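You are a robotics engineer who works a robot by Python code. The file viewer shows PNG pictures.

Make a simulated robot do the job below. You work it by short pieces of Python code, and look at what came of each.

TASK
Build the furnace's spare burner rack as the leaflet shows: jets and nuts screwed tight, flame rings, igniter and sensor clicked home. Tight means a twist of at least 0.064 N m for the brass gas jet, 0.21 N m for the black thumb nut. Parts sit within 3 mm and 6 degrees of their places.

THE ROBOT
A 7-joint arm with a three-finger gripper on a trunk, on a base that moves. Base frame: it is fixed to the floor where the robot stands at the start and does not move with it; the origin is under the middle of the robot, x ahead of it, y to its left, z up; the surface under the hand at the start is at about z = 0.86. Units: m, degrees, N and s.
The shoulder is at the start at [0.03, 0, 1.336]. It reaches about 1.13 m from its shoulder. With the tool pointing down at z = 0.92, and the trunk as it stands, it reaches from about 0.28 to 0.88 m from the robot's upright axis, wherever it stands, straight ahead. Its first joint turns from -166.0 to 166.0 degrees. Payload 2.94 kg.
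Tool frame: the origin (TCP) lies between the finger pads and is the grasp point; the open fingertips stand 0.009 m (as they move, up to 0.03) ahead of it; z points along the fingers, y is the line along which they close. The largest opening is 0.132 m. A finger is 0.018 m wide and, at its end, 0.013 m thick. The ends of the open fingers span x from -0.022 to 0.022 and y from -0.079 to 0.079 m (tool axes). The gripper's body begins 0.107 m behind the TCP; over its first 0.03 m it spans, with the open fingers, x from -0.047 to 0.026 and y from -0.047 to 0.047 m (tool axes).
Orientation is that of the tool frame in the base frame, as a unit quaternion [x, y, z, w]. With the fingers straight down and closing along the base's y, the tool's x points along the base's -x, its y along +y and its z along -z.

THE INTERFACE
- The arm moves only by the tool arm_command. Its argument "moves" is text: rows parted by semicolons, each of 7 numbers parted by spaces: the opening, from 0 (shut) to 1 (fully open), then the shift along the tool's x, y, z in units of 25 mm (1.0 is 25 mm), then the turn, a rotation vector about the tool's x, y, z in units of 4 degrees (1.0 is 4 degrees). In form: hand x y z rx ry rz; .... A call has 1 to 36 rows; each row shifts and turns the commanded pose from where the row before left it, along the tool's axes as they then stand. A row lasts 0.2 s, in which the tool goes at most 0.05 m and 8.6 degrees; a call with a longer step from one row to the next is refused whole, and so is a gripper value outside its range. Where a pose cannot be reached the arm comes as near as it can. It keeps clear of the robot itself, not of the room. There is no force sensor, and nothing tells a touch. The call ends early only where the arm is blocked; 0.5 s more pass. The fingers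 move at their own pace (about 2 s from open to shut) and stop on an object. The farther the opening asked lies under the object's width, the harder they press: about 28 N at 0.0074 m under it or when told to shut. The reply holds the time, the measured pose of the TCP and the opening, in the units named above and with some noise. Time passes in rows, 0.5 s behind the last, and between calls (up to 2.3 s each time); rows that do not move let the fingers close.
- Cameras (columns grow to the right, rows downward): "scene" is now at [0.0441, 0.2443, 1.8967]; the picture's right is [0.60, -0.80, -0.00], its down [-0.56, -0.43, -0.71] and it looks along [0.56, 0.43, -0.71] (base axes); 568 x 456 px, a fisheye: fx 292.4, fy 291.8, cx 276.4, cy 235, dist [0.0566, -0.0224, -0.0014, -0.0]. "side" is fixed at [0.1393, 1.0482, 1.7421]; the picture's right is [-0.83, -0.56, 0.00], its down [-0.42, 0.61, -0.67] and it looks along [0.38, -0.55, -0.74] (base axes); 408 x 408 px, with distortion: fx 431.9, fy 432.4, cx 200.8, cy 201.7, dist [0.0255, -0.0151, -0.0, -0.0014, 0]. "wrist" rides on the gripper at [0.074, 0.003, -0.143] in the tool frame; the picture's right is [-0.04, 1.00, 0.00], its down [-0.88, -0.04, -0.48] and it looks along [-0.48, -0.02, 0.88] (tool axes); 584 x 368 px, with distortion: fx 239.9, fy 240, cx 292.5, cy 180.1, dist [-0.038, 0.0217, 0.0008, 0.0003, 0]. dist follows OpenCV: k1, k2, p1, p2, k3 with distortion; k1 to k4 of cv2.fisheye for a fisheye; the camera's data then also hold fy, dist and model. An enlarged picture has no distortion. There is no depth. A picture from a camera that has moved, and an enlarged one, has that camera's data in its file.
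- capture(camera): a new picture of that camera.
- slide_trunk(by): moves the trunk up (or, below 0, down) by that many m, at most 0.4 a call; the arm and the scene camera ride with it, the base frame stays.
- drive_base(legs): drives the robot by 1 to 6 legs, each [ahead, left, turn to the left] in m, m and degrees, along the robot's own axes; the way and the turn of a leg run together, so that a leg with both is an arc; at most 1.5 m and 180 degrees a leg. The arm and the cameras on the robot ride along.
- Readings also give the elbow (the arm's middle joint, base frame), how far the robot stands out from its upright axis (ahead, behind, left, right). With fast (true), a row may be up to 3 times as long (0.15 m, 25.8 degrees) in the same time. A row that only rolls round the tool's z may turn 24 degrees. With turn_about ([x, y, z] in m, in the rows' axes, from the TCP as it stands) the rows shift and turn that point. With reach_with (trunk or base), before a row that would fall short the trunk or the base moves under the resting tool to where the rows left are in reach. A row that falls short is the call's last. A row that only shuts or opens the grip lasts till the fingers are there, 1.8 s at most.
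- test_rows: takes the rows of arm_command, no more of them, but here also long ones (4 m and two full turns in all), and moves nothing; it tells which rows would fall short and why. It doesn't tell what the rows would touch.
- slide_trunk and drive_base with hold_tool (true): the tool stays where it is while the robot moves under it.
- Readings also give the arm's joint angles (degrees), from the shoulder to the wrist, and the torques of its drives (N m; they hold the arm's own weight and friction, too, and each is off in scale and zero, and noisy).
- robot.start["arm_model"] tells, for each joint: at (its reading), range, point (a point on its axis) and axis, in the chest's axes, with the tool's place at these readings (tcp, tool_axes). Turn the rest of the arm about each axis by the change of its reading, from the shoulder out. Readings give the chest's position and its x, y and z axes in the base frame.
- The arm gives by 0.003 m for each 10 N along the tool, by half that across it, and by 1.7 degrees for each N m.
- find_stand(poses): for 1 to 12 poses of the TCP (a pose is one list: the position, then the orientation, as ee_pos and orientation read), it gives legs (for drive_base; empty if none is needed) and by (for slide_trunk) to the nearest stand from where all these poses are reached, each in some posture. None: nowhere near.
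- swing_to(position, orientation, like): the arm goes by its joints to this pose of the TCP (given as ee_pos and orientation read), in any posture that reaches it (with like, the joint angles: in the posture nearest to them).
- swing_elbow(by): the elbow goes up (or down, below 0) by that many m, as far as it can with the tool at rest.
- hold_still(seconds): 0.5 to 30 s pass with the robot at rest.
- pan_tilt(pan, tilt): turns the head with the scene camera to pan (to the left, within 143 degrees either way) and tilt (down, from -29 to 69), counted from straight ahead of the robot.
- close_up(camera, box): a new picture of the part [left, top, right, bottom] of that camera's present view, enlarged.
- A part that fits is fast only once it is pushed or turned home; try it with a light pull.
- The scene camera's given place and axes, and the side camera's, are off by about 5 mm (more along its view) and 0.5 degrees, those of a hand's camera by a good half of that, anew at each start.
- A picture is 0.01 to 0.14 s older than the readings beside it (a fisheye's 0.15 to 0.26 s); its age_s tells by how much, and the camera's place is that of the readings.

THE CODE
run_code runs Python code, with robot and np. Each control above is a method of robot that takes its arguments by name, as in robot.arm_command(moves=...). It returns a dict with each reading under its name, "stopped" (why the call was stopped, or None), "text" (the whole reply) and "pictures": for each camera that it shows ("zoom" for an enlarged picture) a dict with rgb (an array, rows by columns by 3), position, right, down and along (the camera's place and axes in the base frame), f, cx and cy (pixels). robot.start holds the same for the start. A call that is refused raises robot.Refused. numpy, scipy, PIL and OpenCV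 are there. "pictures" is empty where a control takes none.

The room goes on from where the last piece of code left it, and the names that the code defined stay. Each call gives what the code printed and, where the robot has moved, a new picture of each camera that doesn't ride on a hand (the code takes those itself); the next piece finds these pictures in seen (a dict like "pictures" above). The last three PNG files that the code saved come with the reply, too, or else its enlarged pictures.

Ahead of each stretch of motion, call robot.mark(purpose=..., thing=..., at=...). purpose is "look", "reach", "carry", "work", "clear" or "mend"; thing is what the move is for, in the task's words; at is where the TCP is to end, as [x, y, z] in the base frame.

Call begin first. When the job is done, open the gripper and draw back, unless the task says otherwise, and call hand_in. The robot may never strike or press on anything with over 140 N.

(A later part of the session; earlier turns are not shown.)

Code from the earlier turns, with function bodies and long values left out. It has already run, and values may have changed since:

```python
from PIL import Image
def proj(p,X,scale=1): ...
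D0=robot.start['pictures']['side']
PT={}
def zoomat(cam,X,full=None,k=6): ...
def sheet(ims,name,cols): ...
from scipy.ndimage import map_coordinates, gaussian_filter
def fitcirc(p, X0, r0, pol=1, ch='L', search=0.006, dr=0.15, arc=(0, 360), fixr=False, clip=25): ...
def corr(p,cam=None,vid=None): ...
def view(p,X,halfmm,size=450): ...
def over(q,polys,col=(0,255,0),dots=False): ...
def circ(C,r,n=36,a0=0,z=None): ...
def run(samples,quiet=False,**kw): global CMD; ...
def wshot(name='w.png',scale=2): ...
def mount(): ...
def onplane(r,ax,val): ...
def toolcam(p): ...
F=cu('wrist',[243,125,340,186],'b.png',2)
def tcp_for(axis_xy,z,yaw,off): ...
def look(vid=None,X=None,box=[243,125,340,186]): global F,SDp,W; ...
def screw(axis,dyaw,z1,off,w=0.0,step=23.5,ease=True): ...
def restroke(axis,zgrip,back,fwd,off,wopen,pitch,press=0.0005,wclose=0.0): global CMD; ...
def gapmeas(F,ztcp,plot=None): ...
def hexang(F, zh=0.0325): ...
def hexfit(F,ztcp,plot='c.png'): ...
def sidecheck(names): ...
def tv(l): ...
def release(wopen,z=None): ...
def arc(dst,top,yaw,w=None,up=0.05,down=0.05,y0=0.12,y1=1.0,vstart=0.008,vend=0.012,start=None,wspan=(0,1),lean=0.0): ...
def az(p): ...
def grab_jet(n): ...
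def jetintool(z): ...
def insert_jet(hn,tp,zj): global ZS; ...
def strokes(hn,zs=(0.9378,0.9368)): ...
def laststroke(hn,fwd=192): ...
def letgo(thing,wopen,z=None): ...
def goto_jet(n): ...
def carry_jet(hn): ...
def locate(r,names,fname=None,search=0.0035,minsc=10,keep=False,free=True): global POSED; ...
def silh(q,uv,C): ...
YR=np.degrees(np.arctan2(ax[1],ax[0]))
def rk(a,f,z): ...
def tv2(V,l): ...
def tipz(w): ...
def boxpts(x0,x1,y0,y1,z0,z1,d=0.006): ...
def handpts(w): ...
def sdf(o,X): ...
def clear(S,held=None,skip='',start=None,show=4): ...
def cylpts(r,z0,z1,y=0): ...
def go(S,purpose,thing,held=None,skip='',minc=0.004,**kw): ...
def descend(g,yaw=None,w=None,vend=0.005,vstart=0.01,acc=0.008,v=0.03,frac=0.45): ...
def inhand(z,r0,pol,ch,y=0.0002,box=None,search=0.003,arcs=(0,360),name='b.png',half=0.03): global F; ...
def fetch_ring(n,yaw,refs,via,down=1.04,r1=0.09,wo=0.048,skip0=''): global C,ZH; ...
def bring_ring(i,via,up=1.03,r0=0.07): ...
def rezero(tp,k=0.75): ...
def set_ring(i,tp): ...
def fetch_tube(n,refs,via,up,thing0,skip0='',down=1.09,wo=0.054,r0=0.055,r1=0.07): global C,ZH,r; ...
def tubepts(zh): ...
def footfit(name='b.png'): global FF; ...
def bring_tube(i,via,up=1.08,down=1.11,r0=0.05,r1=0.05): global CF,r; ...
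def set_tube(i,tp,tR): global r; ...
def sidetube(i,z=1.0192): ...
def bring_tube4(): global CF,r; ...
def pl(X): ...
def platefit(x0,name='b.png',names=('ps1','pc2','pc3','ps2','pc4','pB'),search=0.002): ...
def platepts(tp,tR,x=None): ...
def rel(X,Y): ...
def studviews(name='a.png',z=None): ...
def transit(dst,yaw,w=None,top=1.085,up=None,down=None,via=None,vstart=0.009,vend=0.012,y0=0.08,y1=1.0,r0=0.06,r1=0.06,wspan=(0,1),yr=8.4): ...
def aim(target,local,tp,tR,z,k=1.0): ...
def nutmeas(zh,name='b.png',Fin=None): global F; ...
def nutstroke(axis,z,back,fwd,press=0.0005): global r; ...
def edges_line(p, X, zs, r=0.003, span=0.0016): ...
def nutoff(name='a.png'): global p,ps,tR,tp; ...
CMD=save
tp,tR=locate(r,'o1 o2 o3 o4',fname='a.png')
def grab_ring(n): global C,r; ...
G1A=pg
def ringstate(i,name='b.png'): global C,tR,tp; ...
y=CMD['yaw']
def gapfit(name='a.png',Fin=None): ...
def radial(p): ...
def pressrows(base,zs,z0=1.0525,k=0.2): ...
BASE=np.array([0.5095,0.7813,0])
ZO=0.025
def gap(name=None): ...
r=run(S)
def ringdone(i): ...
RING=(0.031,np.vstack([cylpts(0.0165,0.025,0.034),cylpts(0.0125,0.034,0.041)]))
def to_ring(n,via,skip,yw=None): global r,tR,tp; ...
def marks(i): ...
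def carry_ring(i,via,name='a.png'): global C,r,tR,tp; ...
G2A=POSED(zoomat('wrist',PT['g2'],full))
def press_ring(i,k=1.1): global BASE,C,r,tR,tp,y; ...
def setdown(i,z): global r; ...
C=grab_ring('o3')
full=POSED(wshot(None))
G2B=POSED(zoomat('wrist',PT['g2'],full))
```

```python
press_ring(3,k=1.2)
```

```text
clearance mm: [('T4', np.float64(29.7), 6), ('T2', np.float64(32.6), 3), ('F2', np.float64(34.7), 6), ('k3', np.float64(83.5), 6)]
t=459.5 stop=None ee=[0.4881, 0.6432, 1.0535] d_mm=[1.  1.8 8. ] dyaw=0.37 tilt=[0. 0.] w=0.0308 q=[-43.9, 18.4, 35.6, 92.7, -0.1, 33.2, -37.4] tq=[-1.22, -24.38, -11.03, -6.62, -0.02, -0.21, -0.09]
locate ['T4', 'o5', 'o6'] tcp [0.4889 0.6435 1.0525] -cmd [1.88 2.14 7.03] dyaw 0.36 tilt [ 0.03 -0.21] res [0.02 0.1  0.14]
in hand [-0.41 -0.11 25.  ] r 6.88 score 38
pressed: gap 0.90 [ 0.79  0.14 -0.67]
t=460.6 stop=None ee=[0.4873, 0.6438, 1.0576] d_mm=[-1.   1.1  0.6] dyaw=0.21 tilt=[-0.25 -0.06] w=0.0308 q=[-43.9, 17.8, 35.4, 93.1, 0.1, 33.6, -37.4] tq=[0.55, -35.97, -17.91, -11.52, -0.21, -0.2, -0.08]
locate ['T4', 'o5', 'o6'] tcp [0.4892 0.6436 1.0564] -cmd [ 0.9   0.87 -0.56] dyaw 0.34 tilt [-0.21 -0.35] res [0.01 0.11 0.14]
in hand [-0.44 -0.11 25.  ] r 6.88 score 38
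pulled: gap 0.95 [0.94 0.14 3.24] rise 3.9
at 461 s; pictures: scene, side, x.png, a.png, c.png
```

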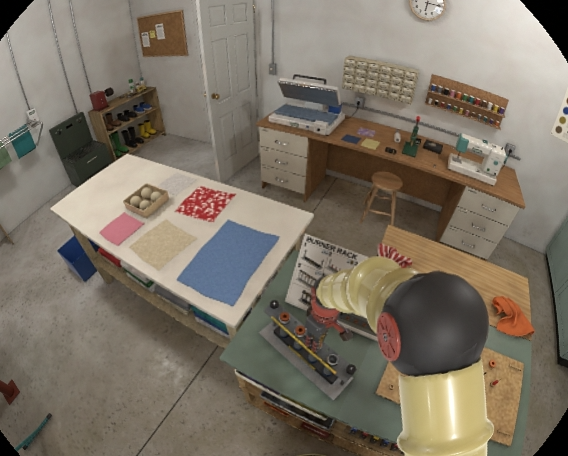

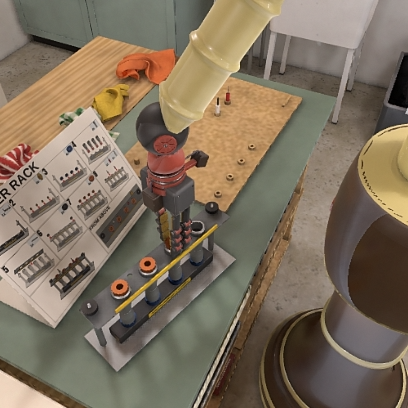

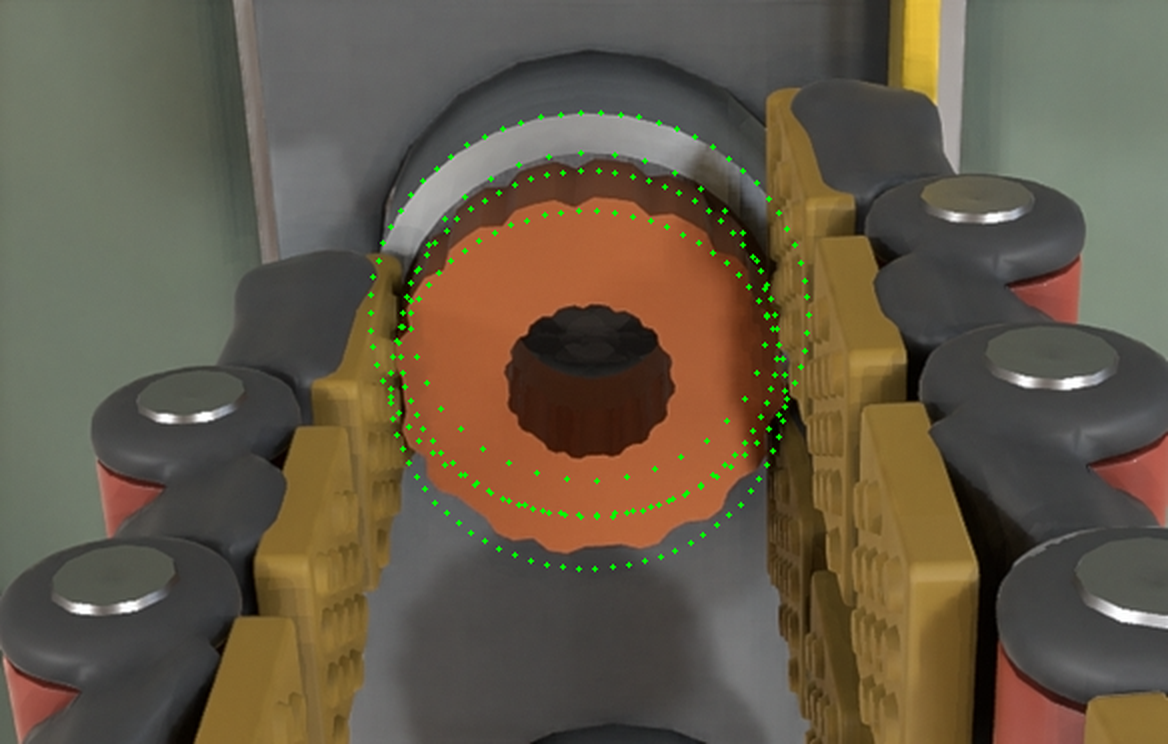

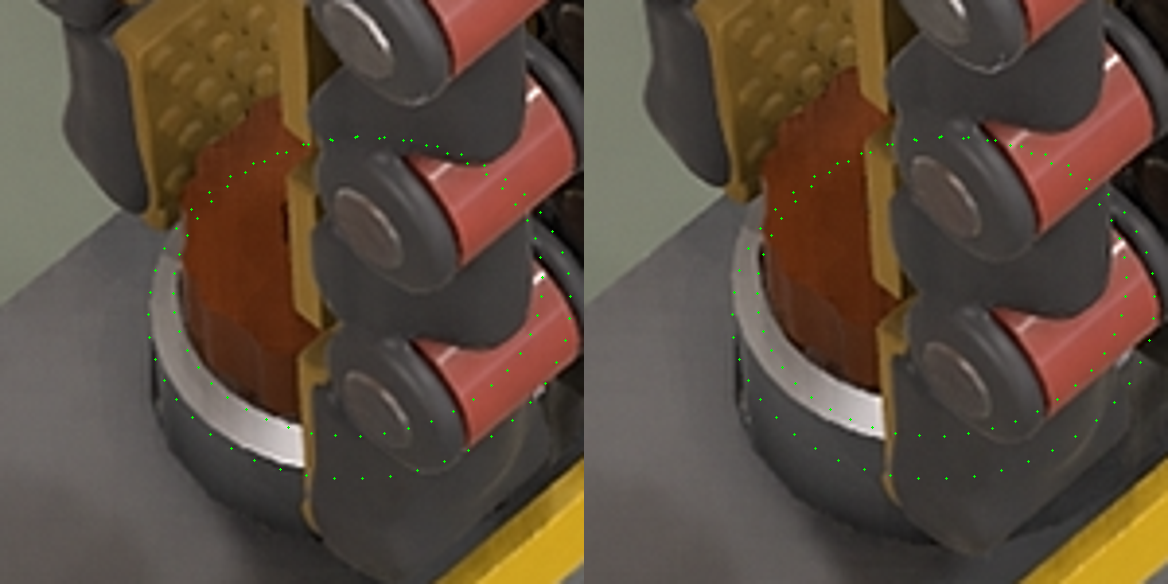

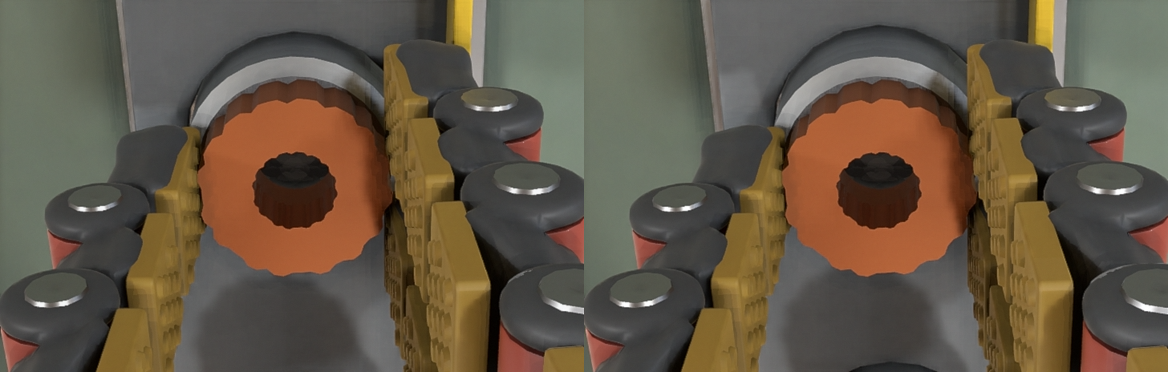

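```python
BASE=BASE+[-0.0004,0,0]
setdown(3,1.0524)
to_ring('o4',[[0.575,0.45,1.115]],'F3 T3')
assert np.linalg.norm((tR.T@(PT['o4']-tp))[:2])<0.004
W4=POSED(wshot('w.png')); IG_A=POSED(zoomat('wrist',PT['igt']-[0,0,0.03],W4,k=4)); SE_A=POSED(zoomat('wrist',PT['set']-[0,0,0.03],W4,k=4))
C=grab_ring('o4')
```

```text
t=461.8 stop=None ee=[0.4875, 0.6429, 1.0519] d_mm=[-0.4  0.2 -0.5] dyaw=0.21 tilt=[-0.26 -0.22] w=0.0402 q=[-43.9, 18.2, 35.6, 92.9, 0.0, 33.3, -37.4] tq=[-0.46, -35.55, -17.31, -10.9, -0.1, -0.02, -0.1]
locate ['T4', 'o5', 'o6'] tcp [0.4881 0.6432 1.0519] -cmd [ 0.14  0.48 -0.53] dyaw 0.34 tilt [-0.34 -0.4 ] res [0.03 0.16 0.15]
in hand [-0.69 -0.29 25.  ] r 6.91 score 38
gap 1.15 [-0.09 -0.07 -1.34]
clearance mm: [('lip', np.float64(9.8), 0), ('plate', np.float64(19.8), 0), ('o4', np.float64(30.5), 21), ('T4', np.float64(33.2), 0)]
t=467.2 stop=None ee=[0.8533, -0.002, 0.9449] d_mm=[ 2.4  1.5 -0.1] dyaw=0.21 tilt=[-0.19 -0.31] w=0.0459 q=[19.8, 64.9, 16.5, 43.7, -0.3, 54.5, -100.9] tq=[-0.75, -56.71, -20.57, -14.03, -0.11, -0.23, -0.02]
locate ['o4'] tcp [ 0.8513 -0.0029  0.945 ] -cmd [ 0.35  0.55 -0.05] dyaw 0.29 tilt [-0.17 -0.44] res [0.02]
ring in tool [ 0.12  0.4  59.86]
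clearance mm: [('se', np.float64(29.7), 2), ('sehold', np.float64(33.0), 2), ('sepin', np.float64(34.2), 2), ('ig', np.float64(44.4), 2)]
t=469.4 stop=None ee=[0.8534, -0.0031, 0.9106] d_mm=[2.7 0.6 0.4] dyaw=0.21 tilt=[-0.32  0.02] w=0.0311 q=[19.8, 69.7, 13.9, 42.8, -0.1, 53.5, -101.0] tq=[-0.49, -55.09, -20.64, -15.0, -0.16, -0.2, -0.02]
in hand [ 0.92 -0.26 25.  ] r 6.8 score 26
at 469 s; pictures: scene, side, a.png, w.png, b.png
```

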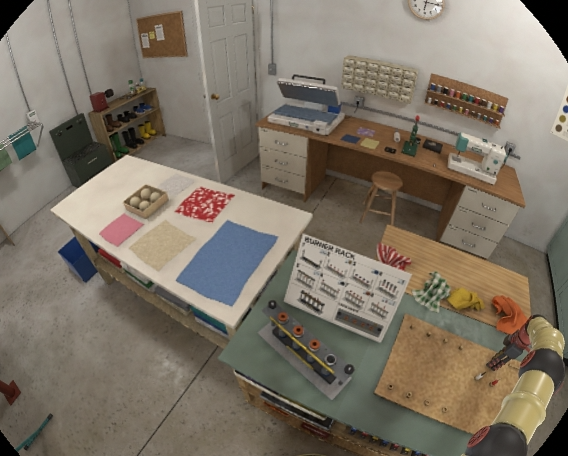

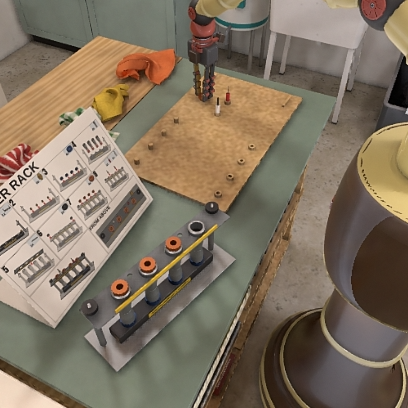

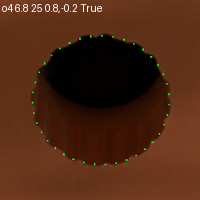

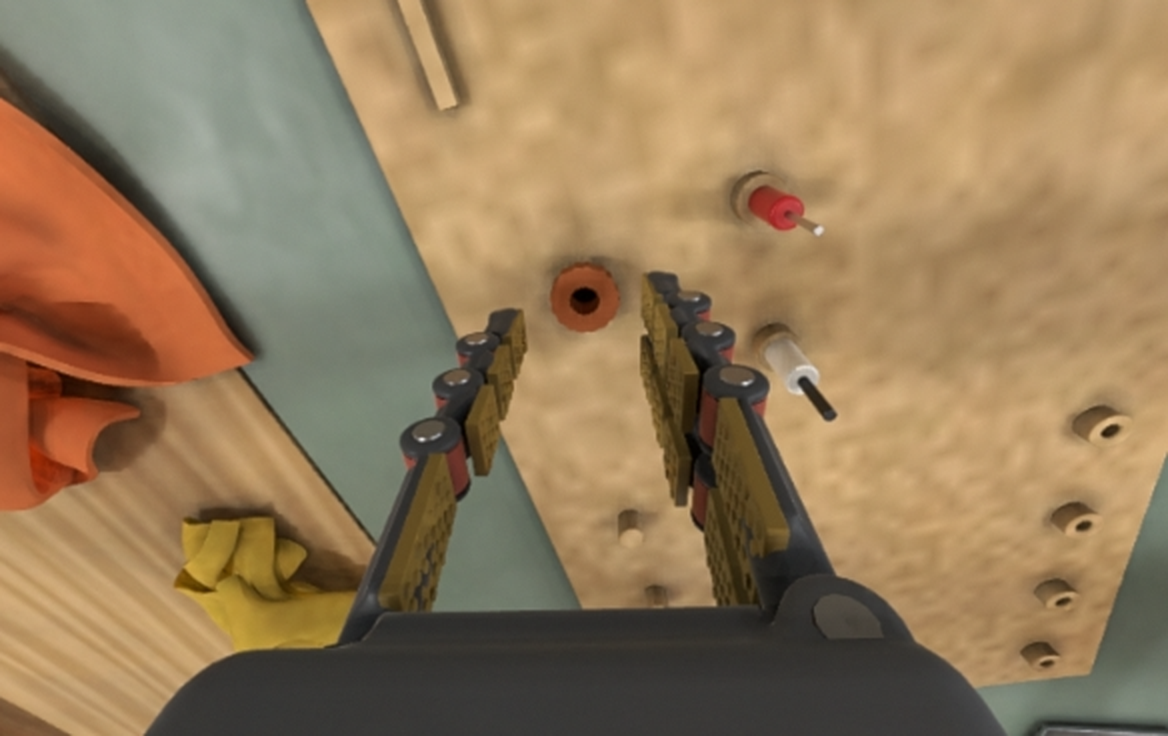

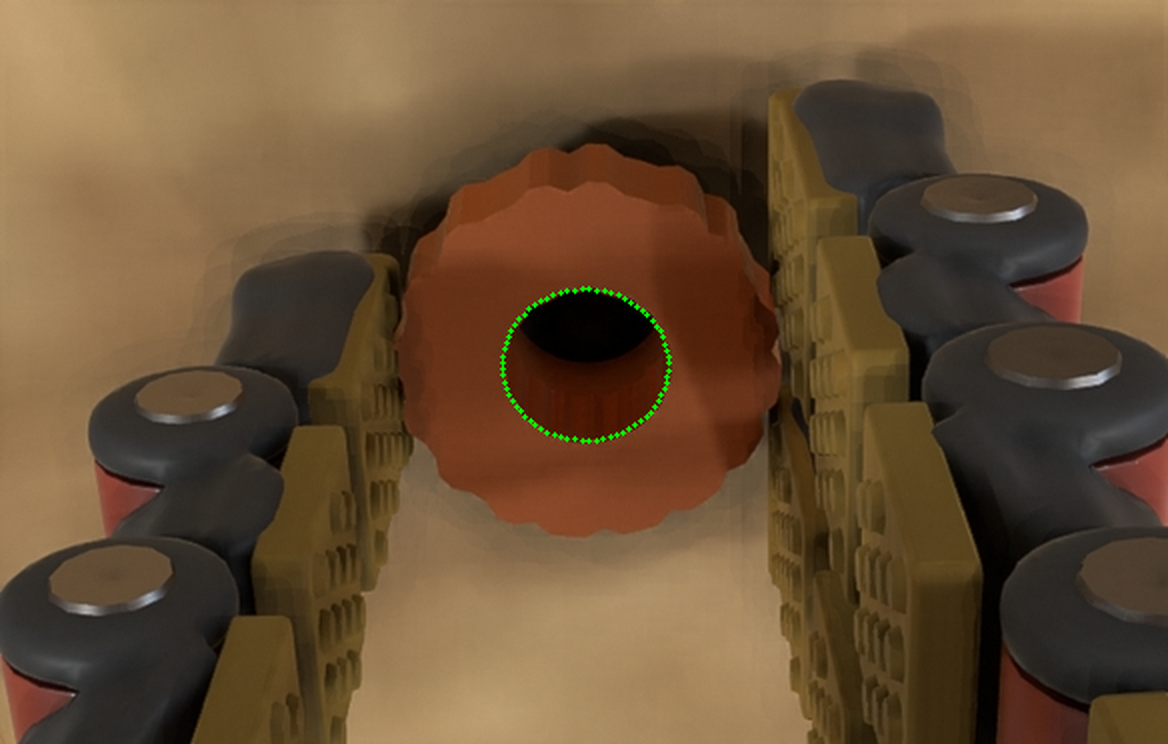

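```python
carry_ring(4,[[0.56,0.43,1.115]]); wshot('w.png')
pT=POSED(zoomat('wrist',PT['T4'],POSED(wshot(None))))
Cc,rr,sc=fitcirc(pT,PT['T4'],0.0135,1,'L',search=0.002,dr=0.02,arc=(215,307),fixr=True); print('tube 4 bore by its far arc',((Cc-PT['T4'])*1e3).round(2),sc)
Cc,rr,sc=fitcirc(pT,PT['T4']-[0,0,0.0017],0.0187,-1,'L',search=0.002,dr=0.02,arc=(195,327),fixr=True); print('tube 4 rim by its far arc',((Cc-PT['T4'])*1e3).round(2),sc)
```

```text
clearance mm: [('T4', np.float64(11.0), 20), ('lip', np.float64(19.5), 20), ('plate', np.float64(24.0), 20), ('F3', np.float64(35.8), 20)]
t=474.7 stop=None ee=[0.4777, 0.5763, 1.0727] d_mm=[0.4 0.7 0.7] dyaw=0.21 tilt=[-0.09 -0.07] w=0.0311 q=[-39.2, 11.5, 35.7, 102.0, 0.0, 30.7, -42.1] tq=[-1.15, -31.13, -16.27, -10.34, -0.24, -0.05, 0.01]
locate ['o6', 'o7'] tcp [0.478  0.579  1.0713] -cmd [ 0.69  3.41 -0.72] dyaw 0.25 tilt [-0.05 -0.3 ] res [0.25 0.29]
in hand [ 0.92 -0.25 25.  ] r 6.81 score 35
spigot end - tube top [ 0.65  3.19 11.08]
tube 4 bore by its far arc [0.14 1.01 0.  ] 24.9448844401103
tube 4 rim by its far arc [ 0.13  0.7  -1.7 ] 34.07290797378388
at 475 s; pictures: scene, side, a.png, b.png, w.png
```

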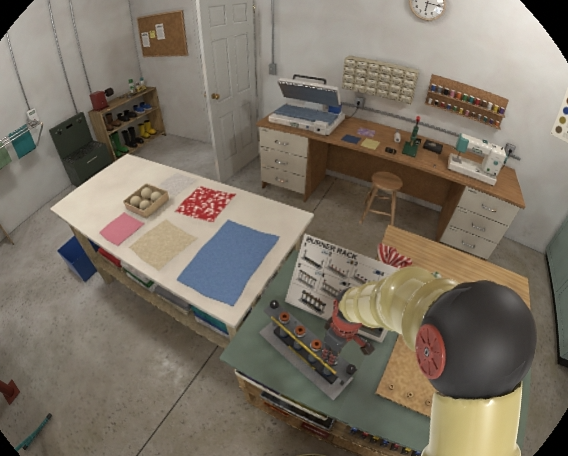

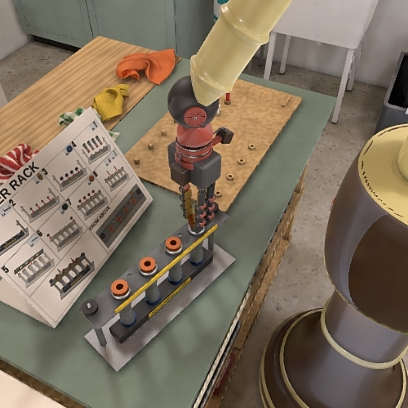

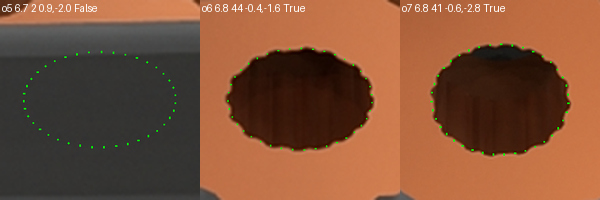

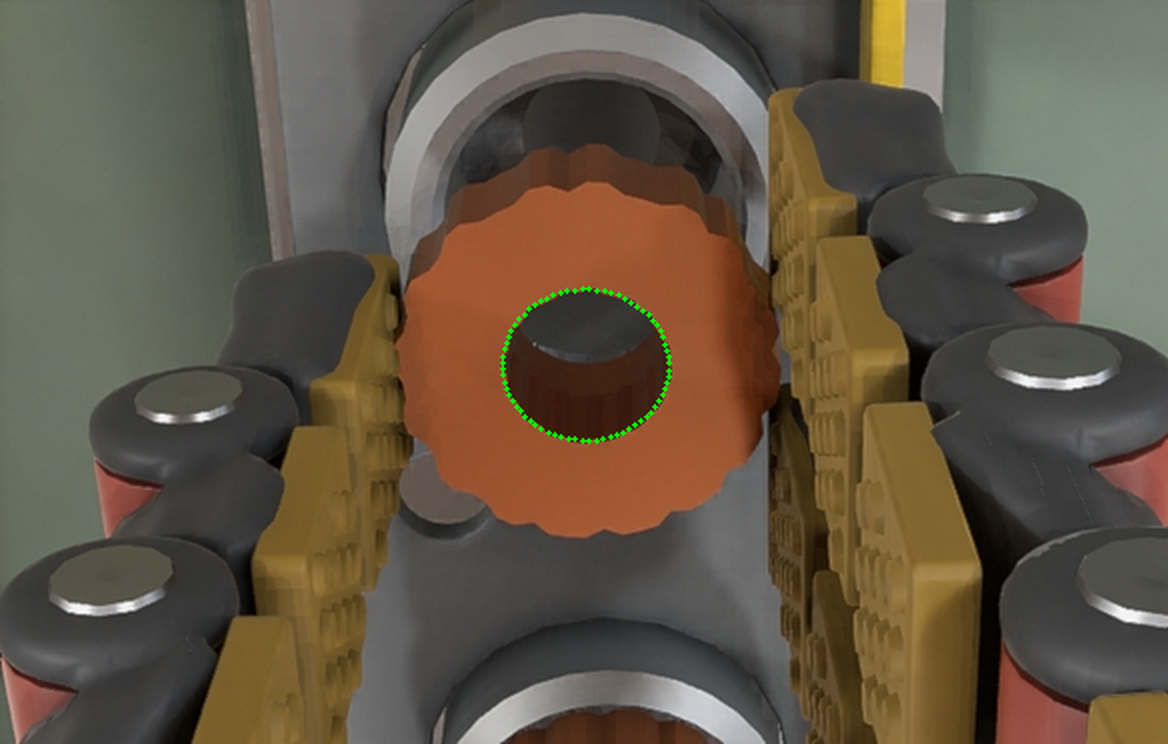

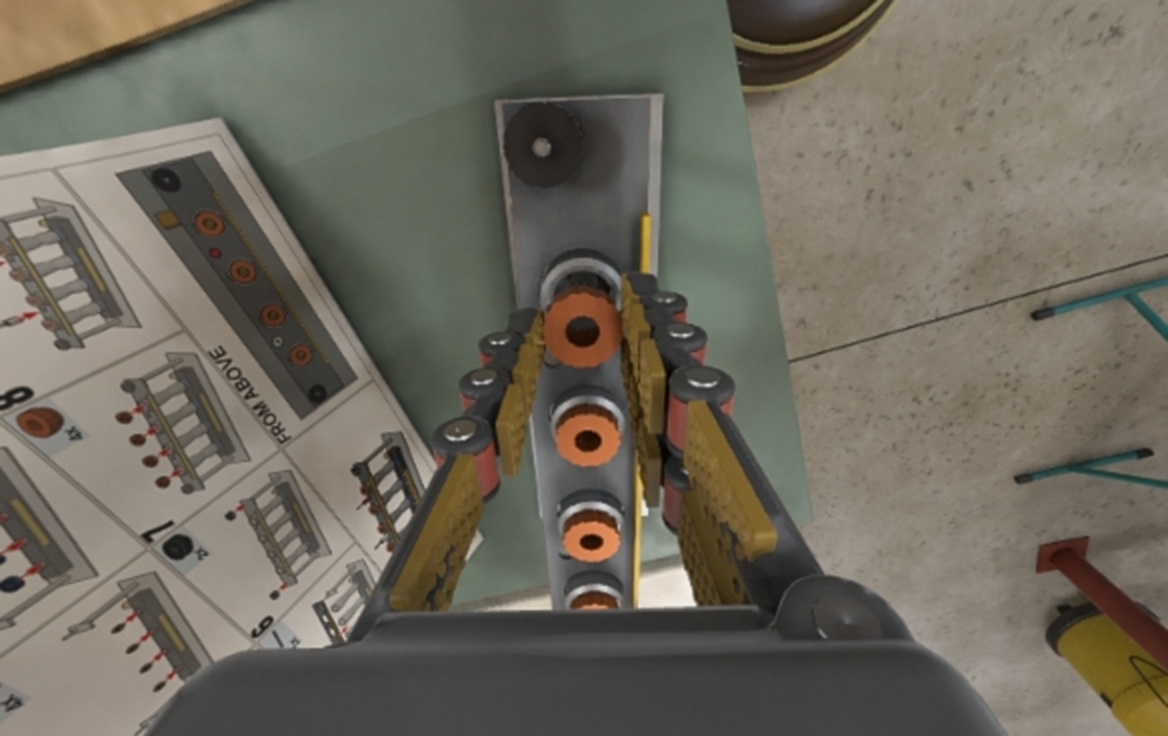

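```python
ims=[]
for n in ['o5','o6','o7']:
    p_=corr(zoomat('side',PT[n],corr(D0,'side'))); Cc,rr,sc=fitcirc(p_,PT[n],0.0068,1,'r',search=0.003,dr=0.03); print(n,'side',((Cc-PT[n])*1e3).round(2),round(rr*1e3,2),round(sc))
    X=np.r_[PT[n][:2],1.0205]; ims.append(over(view(p_,X,26,420),[circ(Cc,rr,18),circ(X-[0,0,.003],0.0187,48)],dots=True))
sheet(ims,'a.png',3)
p_=POSED(zoomat('wrist',PT['s2'],POSED(wshot(None))))
print([ (((c-PT['s2'])*1e3).round(2),round(rr*1e3,2),round(sc)) for c,rr,sc in (fitcirc(p_,PT['s2'],r0,po,'L',search=0.003,dr=0.05) for r0,po in ((0.0021,-1),(0.003,-1)))])
```

```text
o5 side [ 0.12 -0.29  0.  ] 6.8 49
o6 side [-0.41 -0.55  0.  ] 6.82 48
o7 side [-0.67 -1.54  0.  ] 6.8 46
[(array([0.86, 0.95, 0.  ]), np.float64(1.96), 24), (array([0.55, 0.79, 0.  ]), np.float64(3.1), 36)]
at 475 s; pictures: a.png
```

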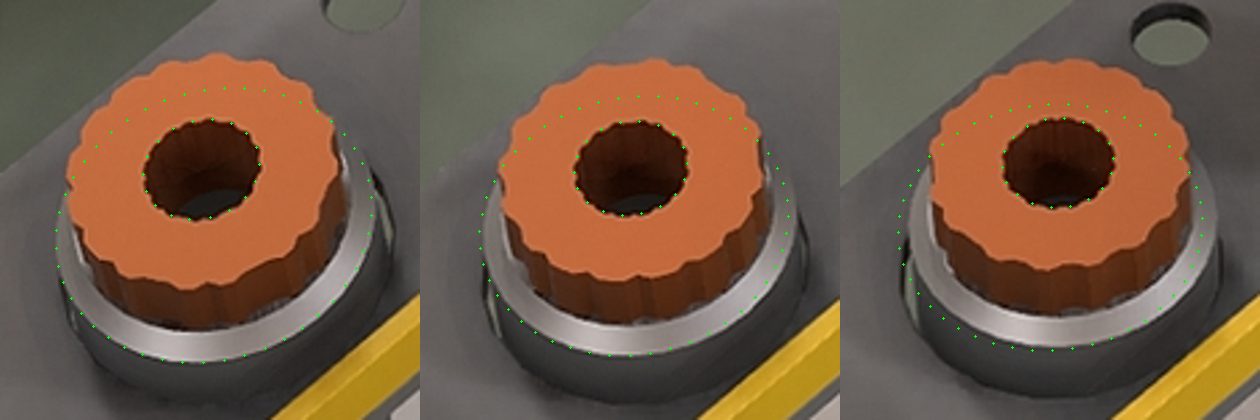

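```python
PT['o5']=np.array([0.5096,0.7819,1.0292]); PT['o6']=np.array([0.4989,0.7118,1.0292]); PT['o7']=np.array([0.4878,0.6423,1.0292])
tp,tR=locate(r,'o6 o7')
pT=POSED(zoomat('wrist',PT['T4'],POSED(wshot(None))))
Cc,rr,sc=fitcirc(pT,PT['T4']-[0,0,0.0017],0.0187,-1,'L',search=0.002,dr=0.02,arc=(195,327),fixr=True); d=(Cc-PT['T4'])*[1,1,0]; print('tube 4 rim',(d*1e3).round(2))
tp=tp-d; print('spigot end - tube top',((tp+tR@np.r_[C[:2],ZO+0.016]-PT['T4'])*1e3).round(2))
press_ring(4,k=1.0)
```

```text
locate ['o6', 'o7'] tcp [0.4774 0.5771 1.0721] -cmd [0.11 1.51 0.11] dyaw 0.24 tilt [-0.04 -0.25] res [0.08 0.1 ]
tube 4 rim [-0.4  -0.92 -0.  ]
spigot end - tube top [ 0.47  2.25 11.92]
clearance mm: [('N2', np.float64(31.1), 6), ('T3', np.float64(32.9), 3), ('F3', np.float64(35.4), 6), ('s2post', np.float64(39.3), 6)]
t=476.5 stop=None ee=[0.4786, 0.575, 1.053] d_mm=[3.  2.7 7.5] dyaw=0.05 tilt=[0.09 0.07] w=0.0306 q=[-39.0, 13.2, 36.9, 101.3, -0.2, 28.2, -41.9] tq=[-0.63, -22.16, -10.24, -6.8, 0.0, -0.16, -0.16]
locate ['o6', 'o7'] tcp [0.4779 0.5749 1.0521] -cmd [2.3  2.61 6.55] dyaw 0.13 tilt [ 0.18 -0.06] res [0.09 0.09]
in hand [-0.06 -0.27 25.  ] r 6.89 score 36
pressed: gap 1.55 [ 0.85  0.26 -1.15]
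t=477.4 stop=None ee=[0.4762, 0.5743, 1.0564] d_mm=[-0.8  0.8 -0.6] dyaw=0.21 tilt=[ 0.07 -0.09] w=0.0306 q=[-39.0, 12.5, 36.7, 101.9, -0.1, 28.7, -42.1] tq=[-1.81, -32.03, -16.14, -10.11, -0.08, -0.19, 0.11]
locate ['o6', 'o7'] tcp [0.4767 0.5742 1.0562] -cmd [-0.28  0.75 -0.76] dyaw 0.17 tilt [ 0.11 -0.17] res [0.03 0.04]
in hand [-0.14 -0.28 25.  ] r 6.91 score 38
pulled: gap 1.65 [-0.4  -0.37  3.04] rise 4.2
at 477 s; pictures: scene, side, x.png, a.png, c.png
```

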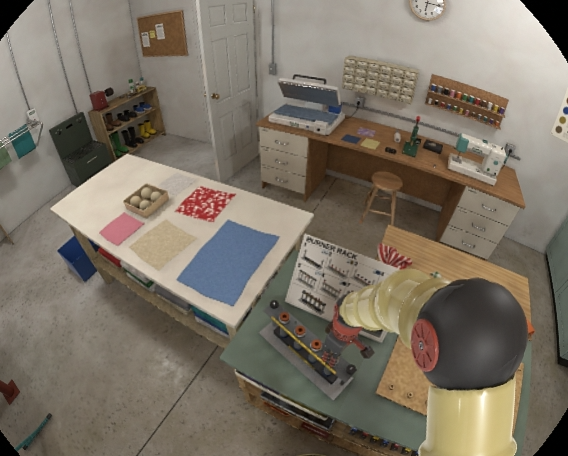

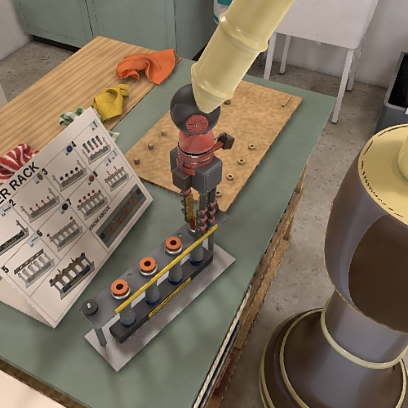

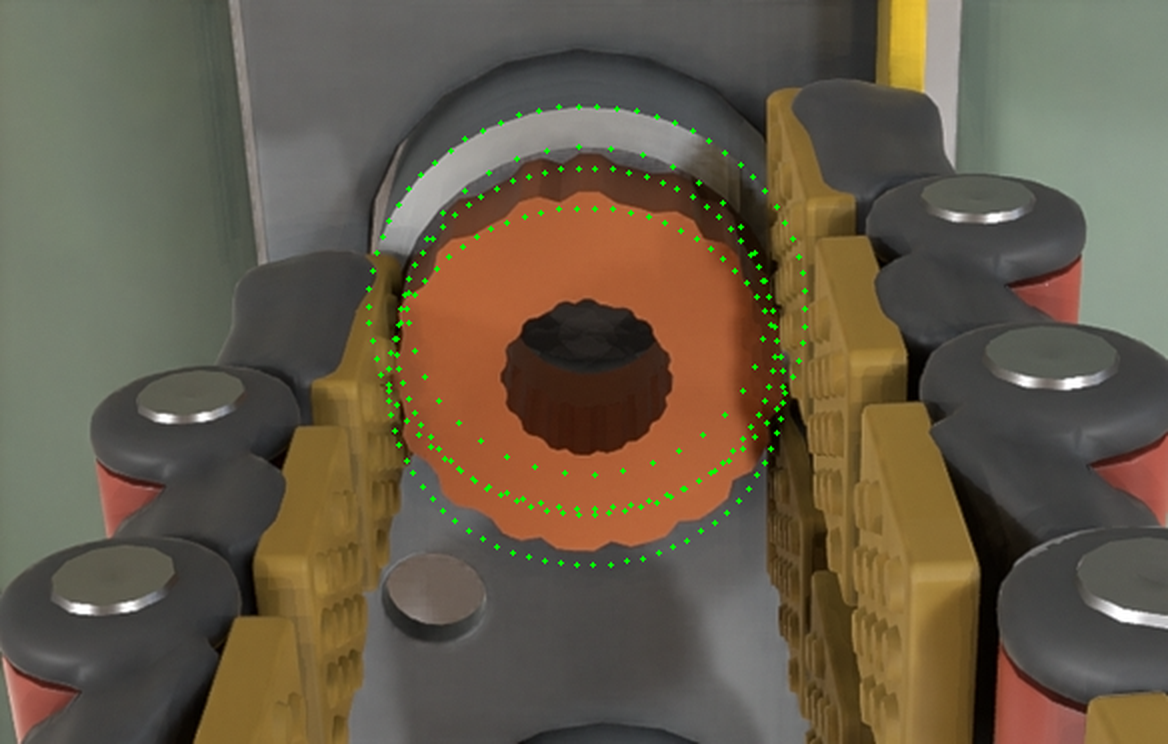

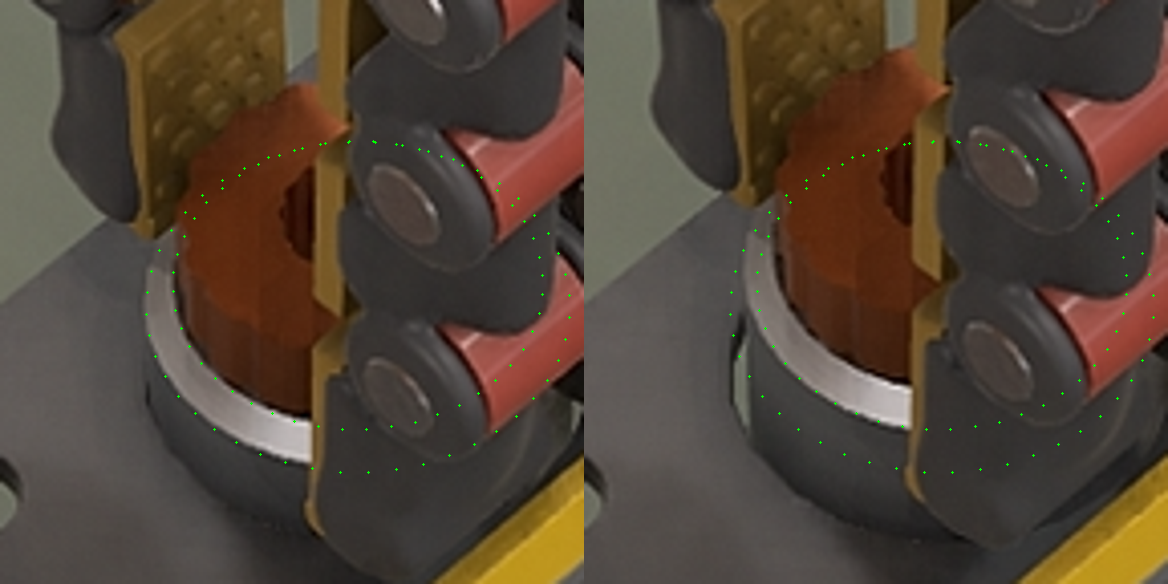

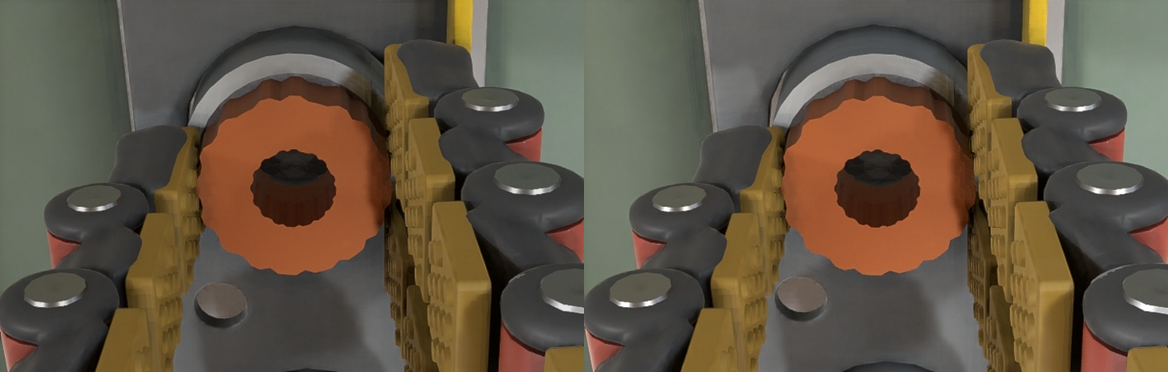

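```python
BASE=BASE+[0.0002,0.0001,0]
setdown(4,1.0518)
PT['o8']=np.array([0.4773,0.5745,1.0292])
def stick(p,X,R,zs=(0.8805,0.908,0.914,0.935),half=36,size=560):
    q=view(p,np.r_[X[:2],0.906],half,size); return over(q,[circ(np.r_[X[:2],zs[0]],R,24),circ(np.r_[X[:2],zs[1]],R,24),circ(np.r_[X[:2],zs[3]],0.002,8),circ(np.r_[X[:2],0.880],0.011,24)],dots=True)
ps1=corr(zoomat('side',PT['igt']-[0,0,.03],corr(D0,'side'))); ps2=corr(zoomat('side',PT['set']-[0,0,.03],corr(D0,'side')))
sheet([stick(IG_A,PT['igt'],0.0075),stick(SE_A,PT['set'],0.0064),stick(ps1,PT['igt'],0.0075,half=45),stick(ps2,PT['set'],0.0064,half=45)],'a.png',2)
```

```text
t=478.4 stop=None ee=[0.477, 0.5746, 1.0524] d_mm=[-0.2  1.   0.6] dyaw=0.21 tilt=[-0.09 -0.07] w=0.0401 q=[-39.0, 13.1, 36.8, 101.5, -0.1, 28.6, -42.2] tq=[-0.33, -31.07, -16.25, -10.46, -0.03, -0.1, -0.03]
locate ['o6', 'o7'] tcp [0.4772 0.5747 1.052 ] -cmd [0.07 1.07 0.15] dyaw 0.26 tilt [-0.08 -0.3 ] res [0.08 0.07]
in hand [-0.   -0.35 25.  ] r 6.9 score 39
gap 1.55 [ 0.09 -0.17 -1.24]
at 478 s; pictures: scene, side, x.png, c.png, a.png
```

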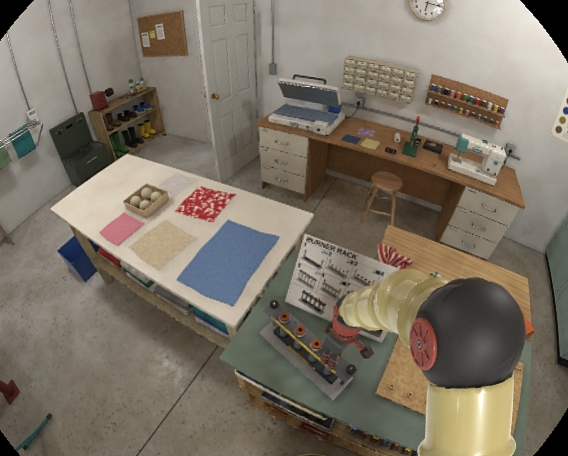

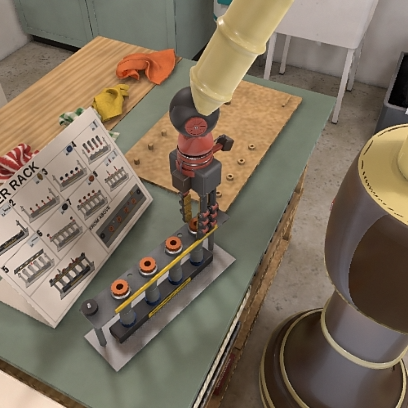

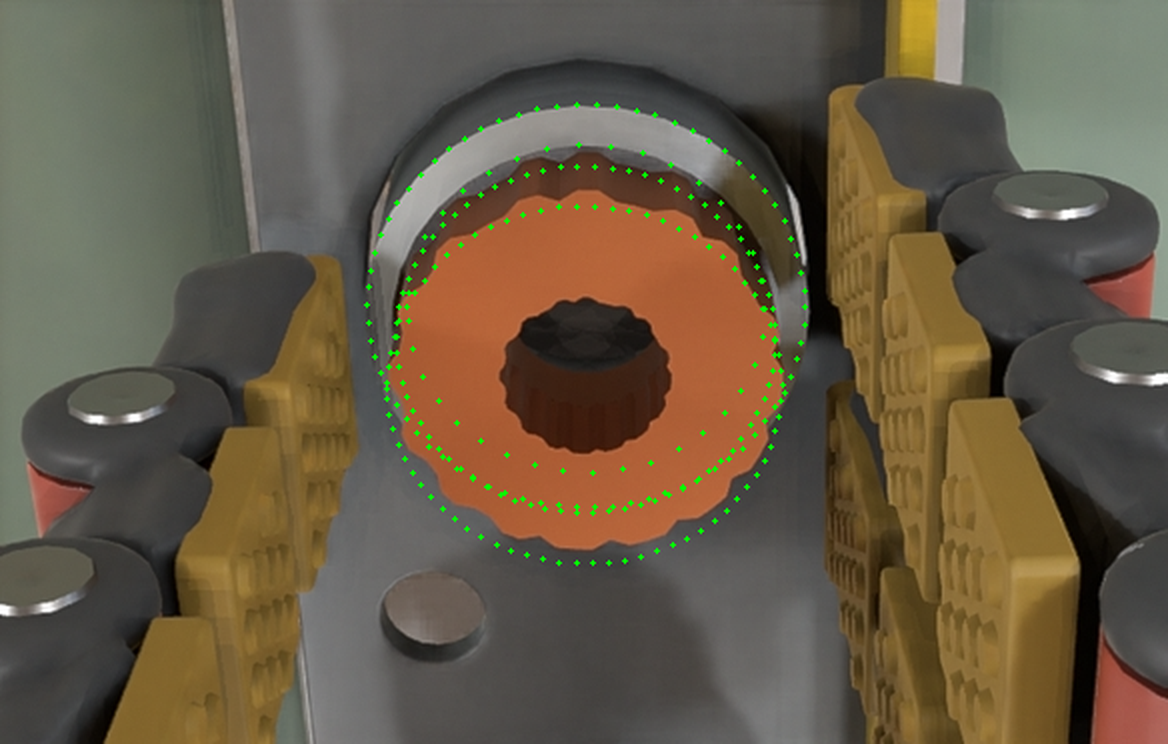

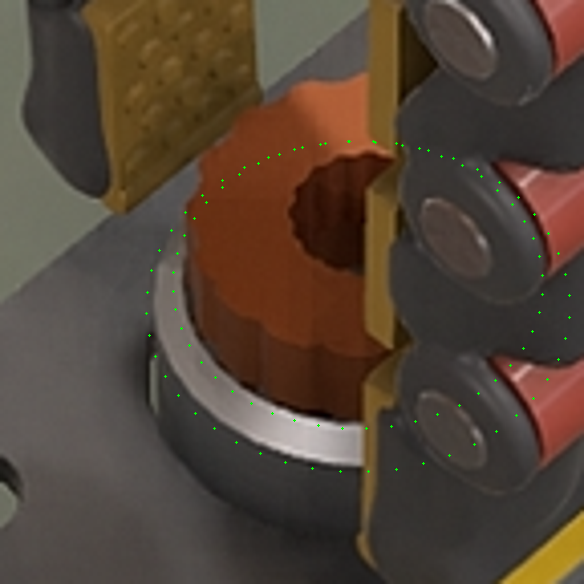

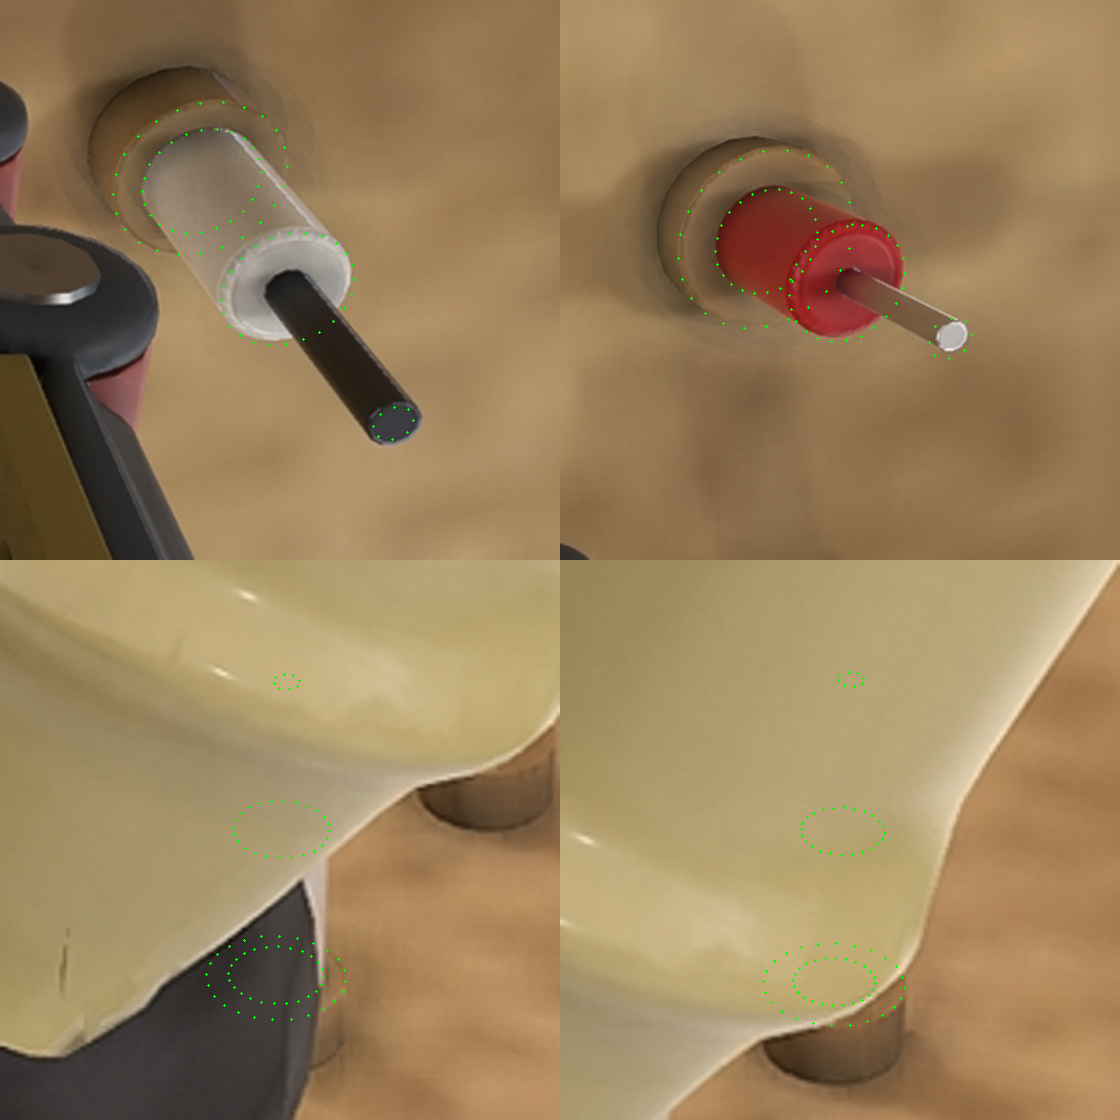

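```python
def holefit(p,X,r0=0.0051,arc=(0,360),search=0.002):
    # edge strength of either sign along the hole's top rim
    g=gaussian_filter(p['rgb'].astype(float),(1.0,1.0,0)); G=np.sqrt(sum(np.gradient(g[...,c],axis=a)**2 for c in range(3) for a in (0,1))); G=np.tanh(G/2.5)
    th=np.radians(np.linspace(*arc,72,endpoint=False)); U=np.c_[np.cos(th),np.sin(th),0*th]; best=(0,)
    gx=np.arange(-search,search+1e-9,0.00005); D=np.stack(np.meshgrid(gx,gx),-1).reshape(-1,2); Cs=np.array(X)+np.c_[D,0*D[:,0]]
    for rr in np.atleast_1d(r0):
        uv=proj(p,(Cs[:,None,:]+U*rr).reshape(-1,3)); s=map_coordinates(G,uv[:,::-1].T,order=1).reshape(len(Cs),-1).mean(1); k=s.argmax()
        if s[k]>best[0]: best=(s[k],Cs[k],rr)
    return best[1],best[2],best[0]
ims=[]
Wn=POSED(wshot(None)); G2C=POSED(zoomat('wrist',PT['g2'],Wn))
sides={n:corr(zoomat('side',PT[n],corr(D0,'side'))) for n in ('g1','g2')}
for n,p_ in (('g1',G1A),('g1',sides['g1']),('g2',G2A),('g2',G2B),('g2',G2C),('g2',sides['g2'])):
    Cc,rr,sc=holefit(p_,PT[n],np.arange(0.0049,0.0055,0.00005),search=0.0012); print(n,((Cc-PT[n])*1e3).round(2),round(rr*1e3,2),round(sc,2))
    ims.append(over(view(p_,PT[n],9,380),[circ(Cc,rr,24)],dots=True))
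sheet(ims,'a.png',3)
for yw_ in (YR,YR-180):
    for n,w_ in (('g1',0.0145),('g2',0.012)):
        for ww in (w_,w_+0.009):
            print(round(yw_),n,ww,end=' '); clear([(np.r_[PT[n][:2],1.045],yw_,ww)],start=dict(p=np.r_[PT[n][:2],1.08],yaw=yw_,w=ww))
```

```text
g1 [-0.2  -0.35  0.  ] 5.25 0.99
g1 [-0.1  -0.85  0.  ] 5.3 0.95
g2 [-0.35  0.2   0.  ] 5.25 1.0
g2 [ 0.   -0.05  0.  ] 5.25 0.99
g2 [-0.2 -0.4  0. ] 5.1 0.99
g2 [-0.5 -0.2  0. ] 4.95 1.0
81 g1 0.0145 clearance mm: [('T1', np.float64(-4.1), 0), ('T2', np.float64(-4.1), 0), ('F2', np.float64(-3.2), 0), ('F1', np.float64(-2.3), 0)]
81 g1 0.0235 clearance mm: [('T1', np.float64(-4.8), 0), ('T2', np.float64(-4.8), 0), ('F2', np.float64(-3.2), 0), ('F1', np.float64(-2.3), 0)]
81 g2 0.012 clearance mm: [('T3', np.float64(-3.8), 0), ('T4', np.float64(-3.8), 0), ('F4', np.float64(-3.7), 0), ('F3', np.float64(-2.1), 0)]
81 g2 0.020999999999999998 clearance mm: [('T3', np.float64(-4.7), 0), ('T4', np.float64(-4.7), 0), ('F4', np.float64(-3.8), 0), ('F3', np.float64(-2.1), 0)]
-99 g1 0.0145 clearance mm: [('T2', np.float64(6.6), 0), ('T1', np.float64(7.4), 0), ('plate', np.float64(8.9), 0), ('F2', np.float64(9.8), 0)]
-99 g1 0.0235 clearance mm: [('T2', np.float64(6.6), 0), ('T1', np.float64(7.4), 0), ('plate', np.float64(8.2), 0), ('F2', np.float64(9.8), 0)]
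-99 g2 0.012 clearance mm: [('T4', np.float64(6.5), 0), ('T3', np.float64(7.0), 0), ('F4', np.float64(9.2), 0), ('plate', np.float64(9.2), 0)]
-99 g2 0.020999999999999998 clearance mm: [('T4', np.float64(6.5), 0), ('T3', np.float64(7.5), 0), ('plate', np.float64(8.3), 0), ('F4', np.float64(9.2), 0)]
at 478 s; pictures: a.png
```

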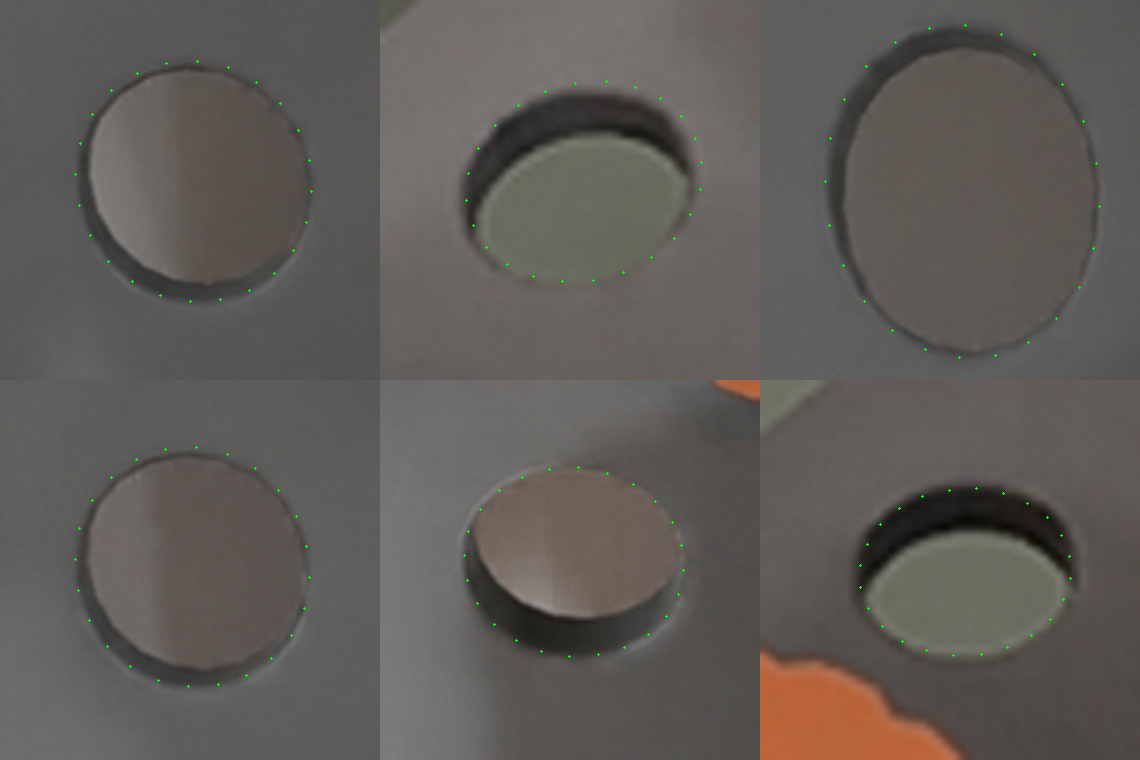

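```python
PT['g1']=PT['g1']+[-0.0002,-0.0004,0]; PT['g2']=PT['g2']+[-0.00025,-0.0001,0]
yw=YR-90
IT=np.array([0.,0.0006,0])
hv=tcp_for(PT['igt'],0.951,yw,IT)
S=transit(hv,yw,w=0.030,up=1.115,down=1.05,via=[[0.56,0.43,1.115]],r0=0.04,r1=0.05,wspan=(0.25,1),vend=0.008,y0=0.12,y1=0.85)
g=tcp_for(PT['igt'],0.9185,yw,IT); clear([(g,yw,0.030)],start=dict(p=hv,yaw=yw,w=0.03))
r=go(S,'reach','igniter',skip='F4 T4')
W=wshot('w.png')
def toolzoom(z,half=0.03,x=0):
    t,Rm=mount(); W=robot.capture(camera='wrist')['pictures']['wrist']; u,v=proj(toolcam(W),[x,0,z])[0]
    k=half*240/np.linalg.norm(np.array([x,0,z])-t)
    return toolcam(robot.close_up(camera='wrist',box=[int(u-k*1.587),int(v-k),int(u+k*1.587),int(v+k)])['pictures']['zoom'])
q=toolzoom(0.044,0.026); zt=r['ee_pos'][2]*0.5+0.951*0.5
over(q,[circ([0,0,zt-0.9353],0.0025,12),circ([0,0,zt-0.907],0.0075,24),circ([0,0,zt-0.8805],0.0075,24),circ([0,0,zt-0.880],0.011,24)],dots=True).resize((1168,736),Image.LANCZOS).save('a.png')
```

```text
clearance mm: [('ig', np.float64(6.9), 0), ('ighold', np.float64(8.8), 0), ('igpin', np.float64(11.9), 0), ('se', np.float64(29.5), 0)]
clearance mm: [('lip', np.float64(9.2), 0), ('ig', np.float64(9.8), 18), ('igpin', np.float64(12.0), 18), ('plate', np.float64(19.2), 0)]
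t=482.8 stop=None ee=[0.7637, 0.043, 0.9515] d_mm=[2.9 0.8 0.5] dyaw=0.32 tilt=[-0.24 -0.1 ] w=0.0302 q=[18.8, 48.4, 24.8, 66.0, -0.3, 40.7, -10.0] tq=[-1.07, -48.85, -18.35, -13.25, -0.09, -0.22, -0.02]
at 483 s; pictures: scene, side, w.png, a.png
```

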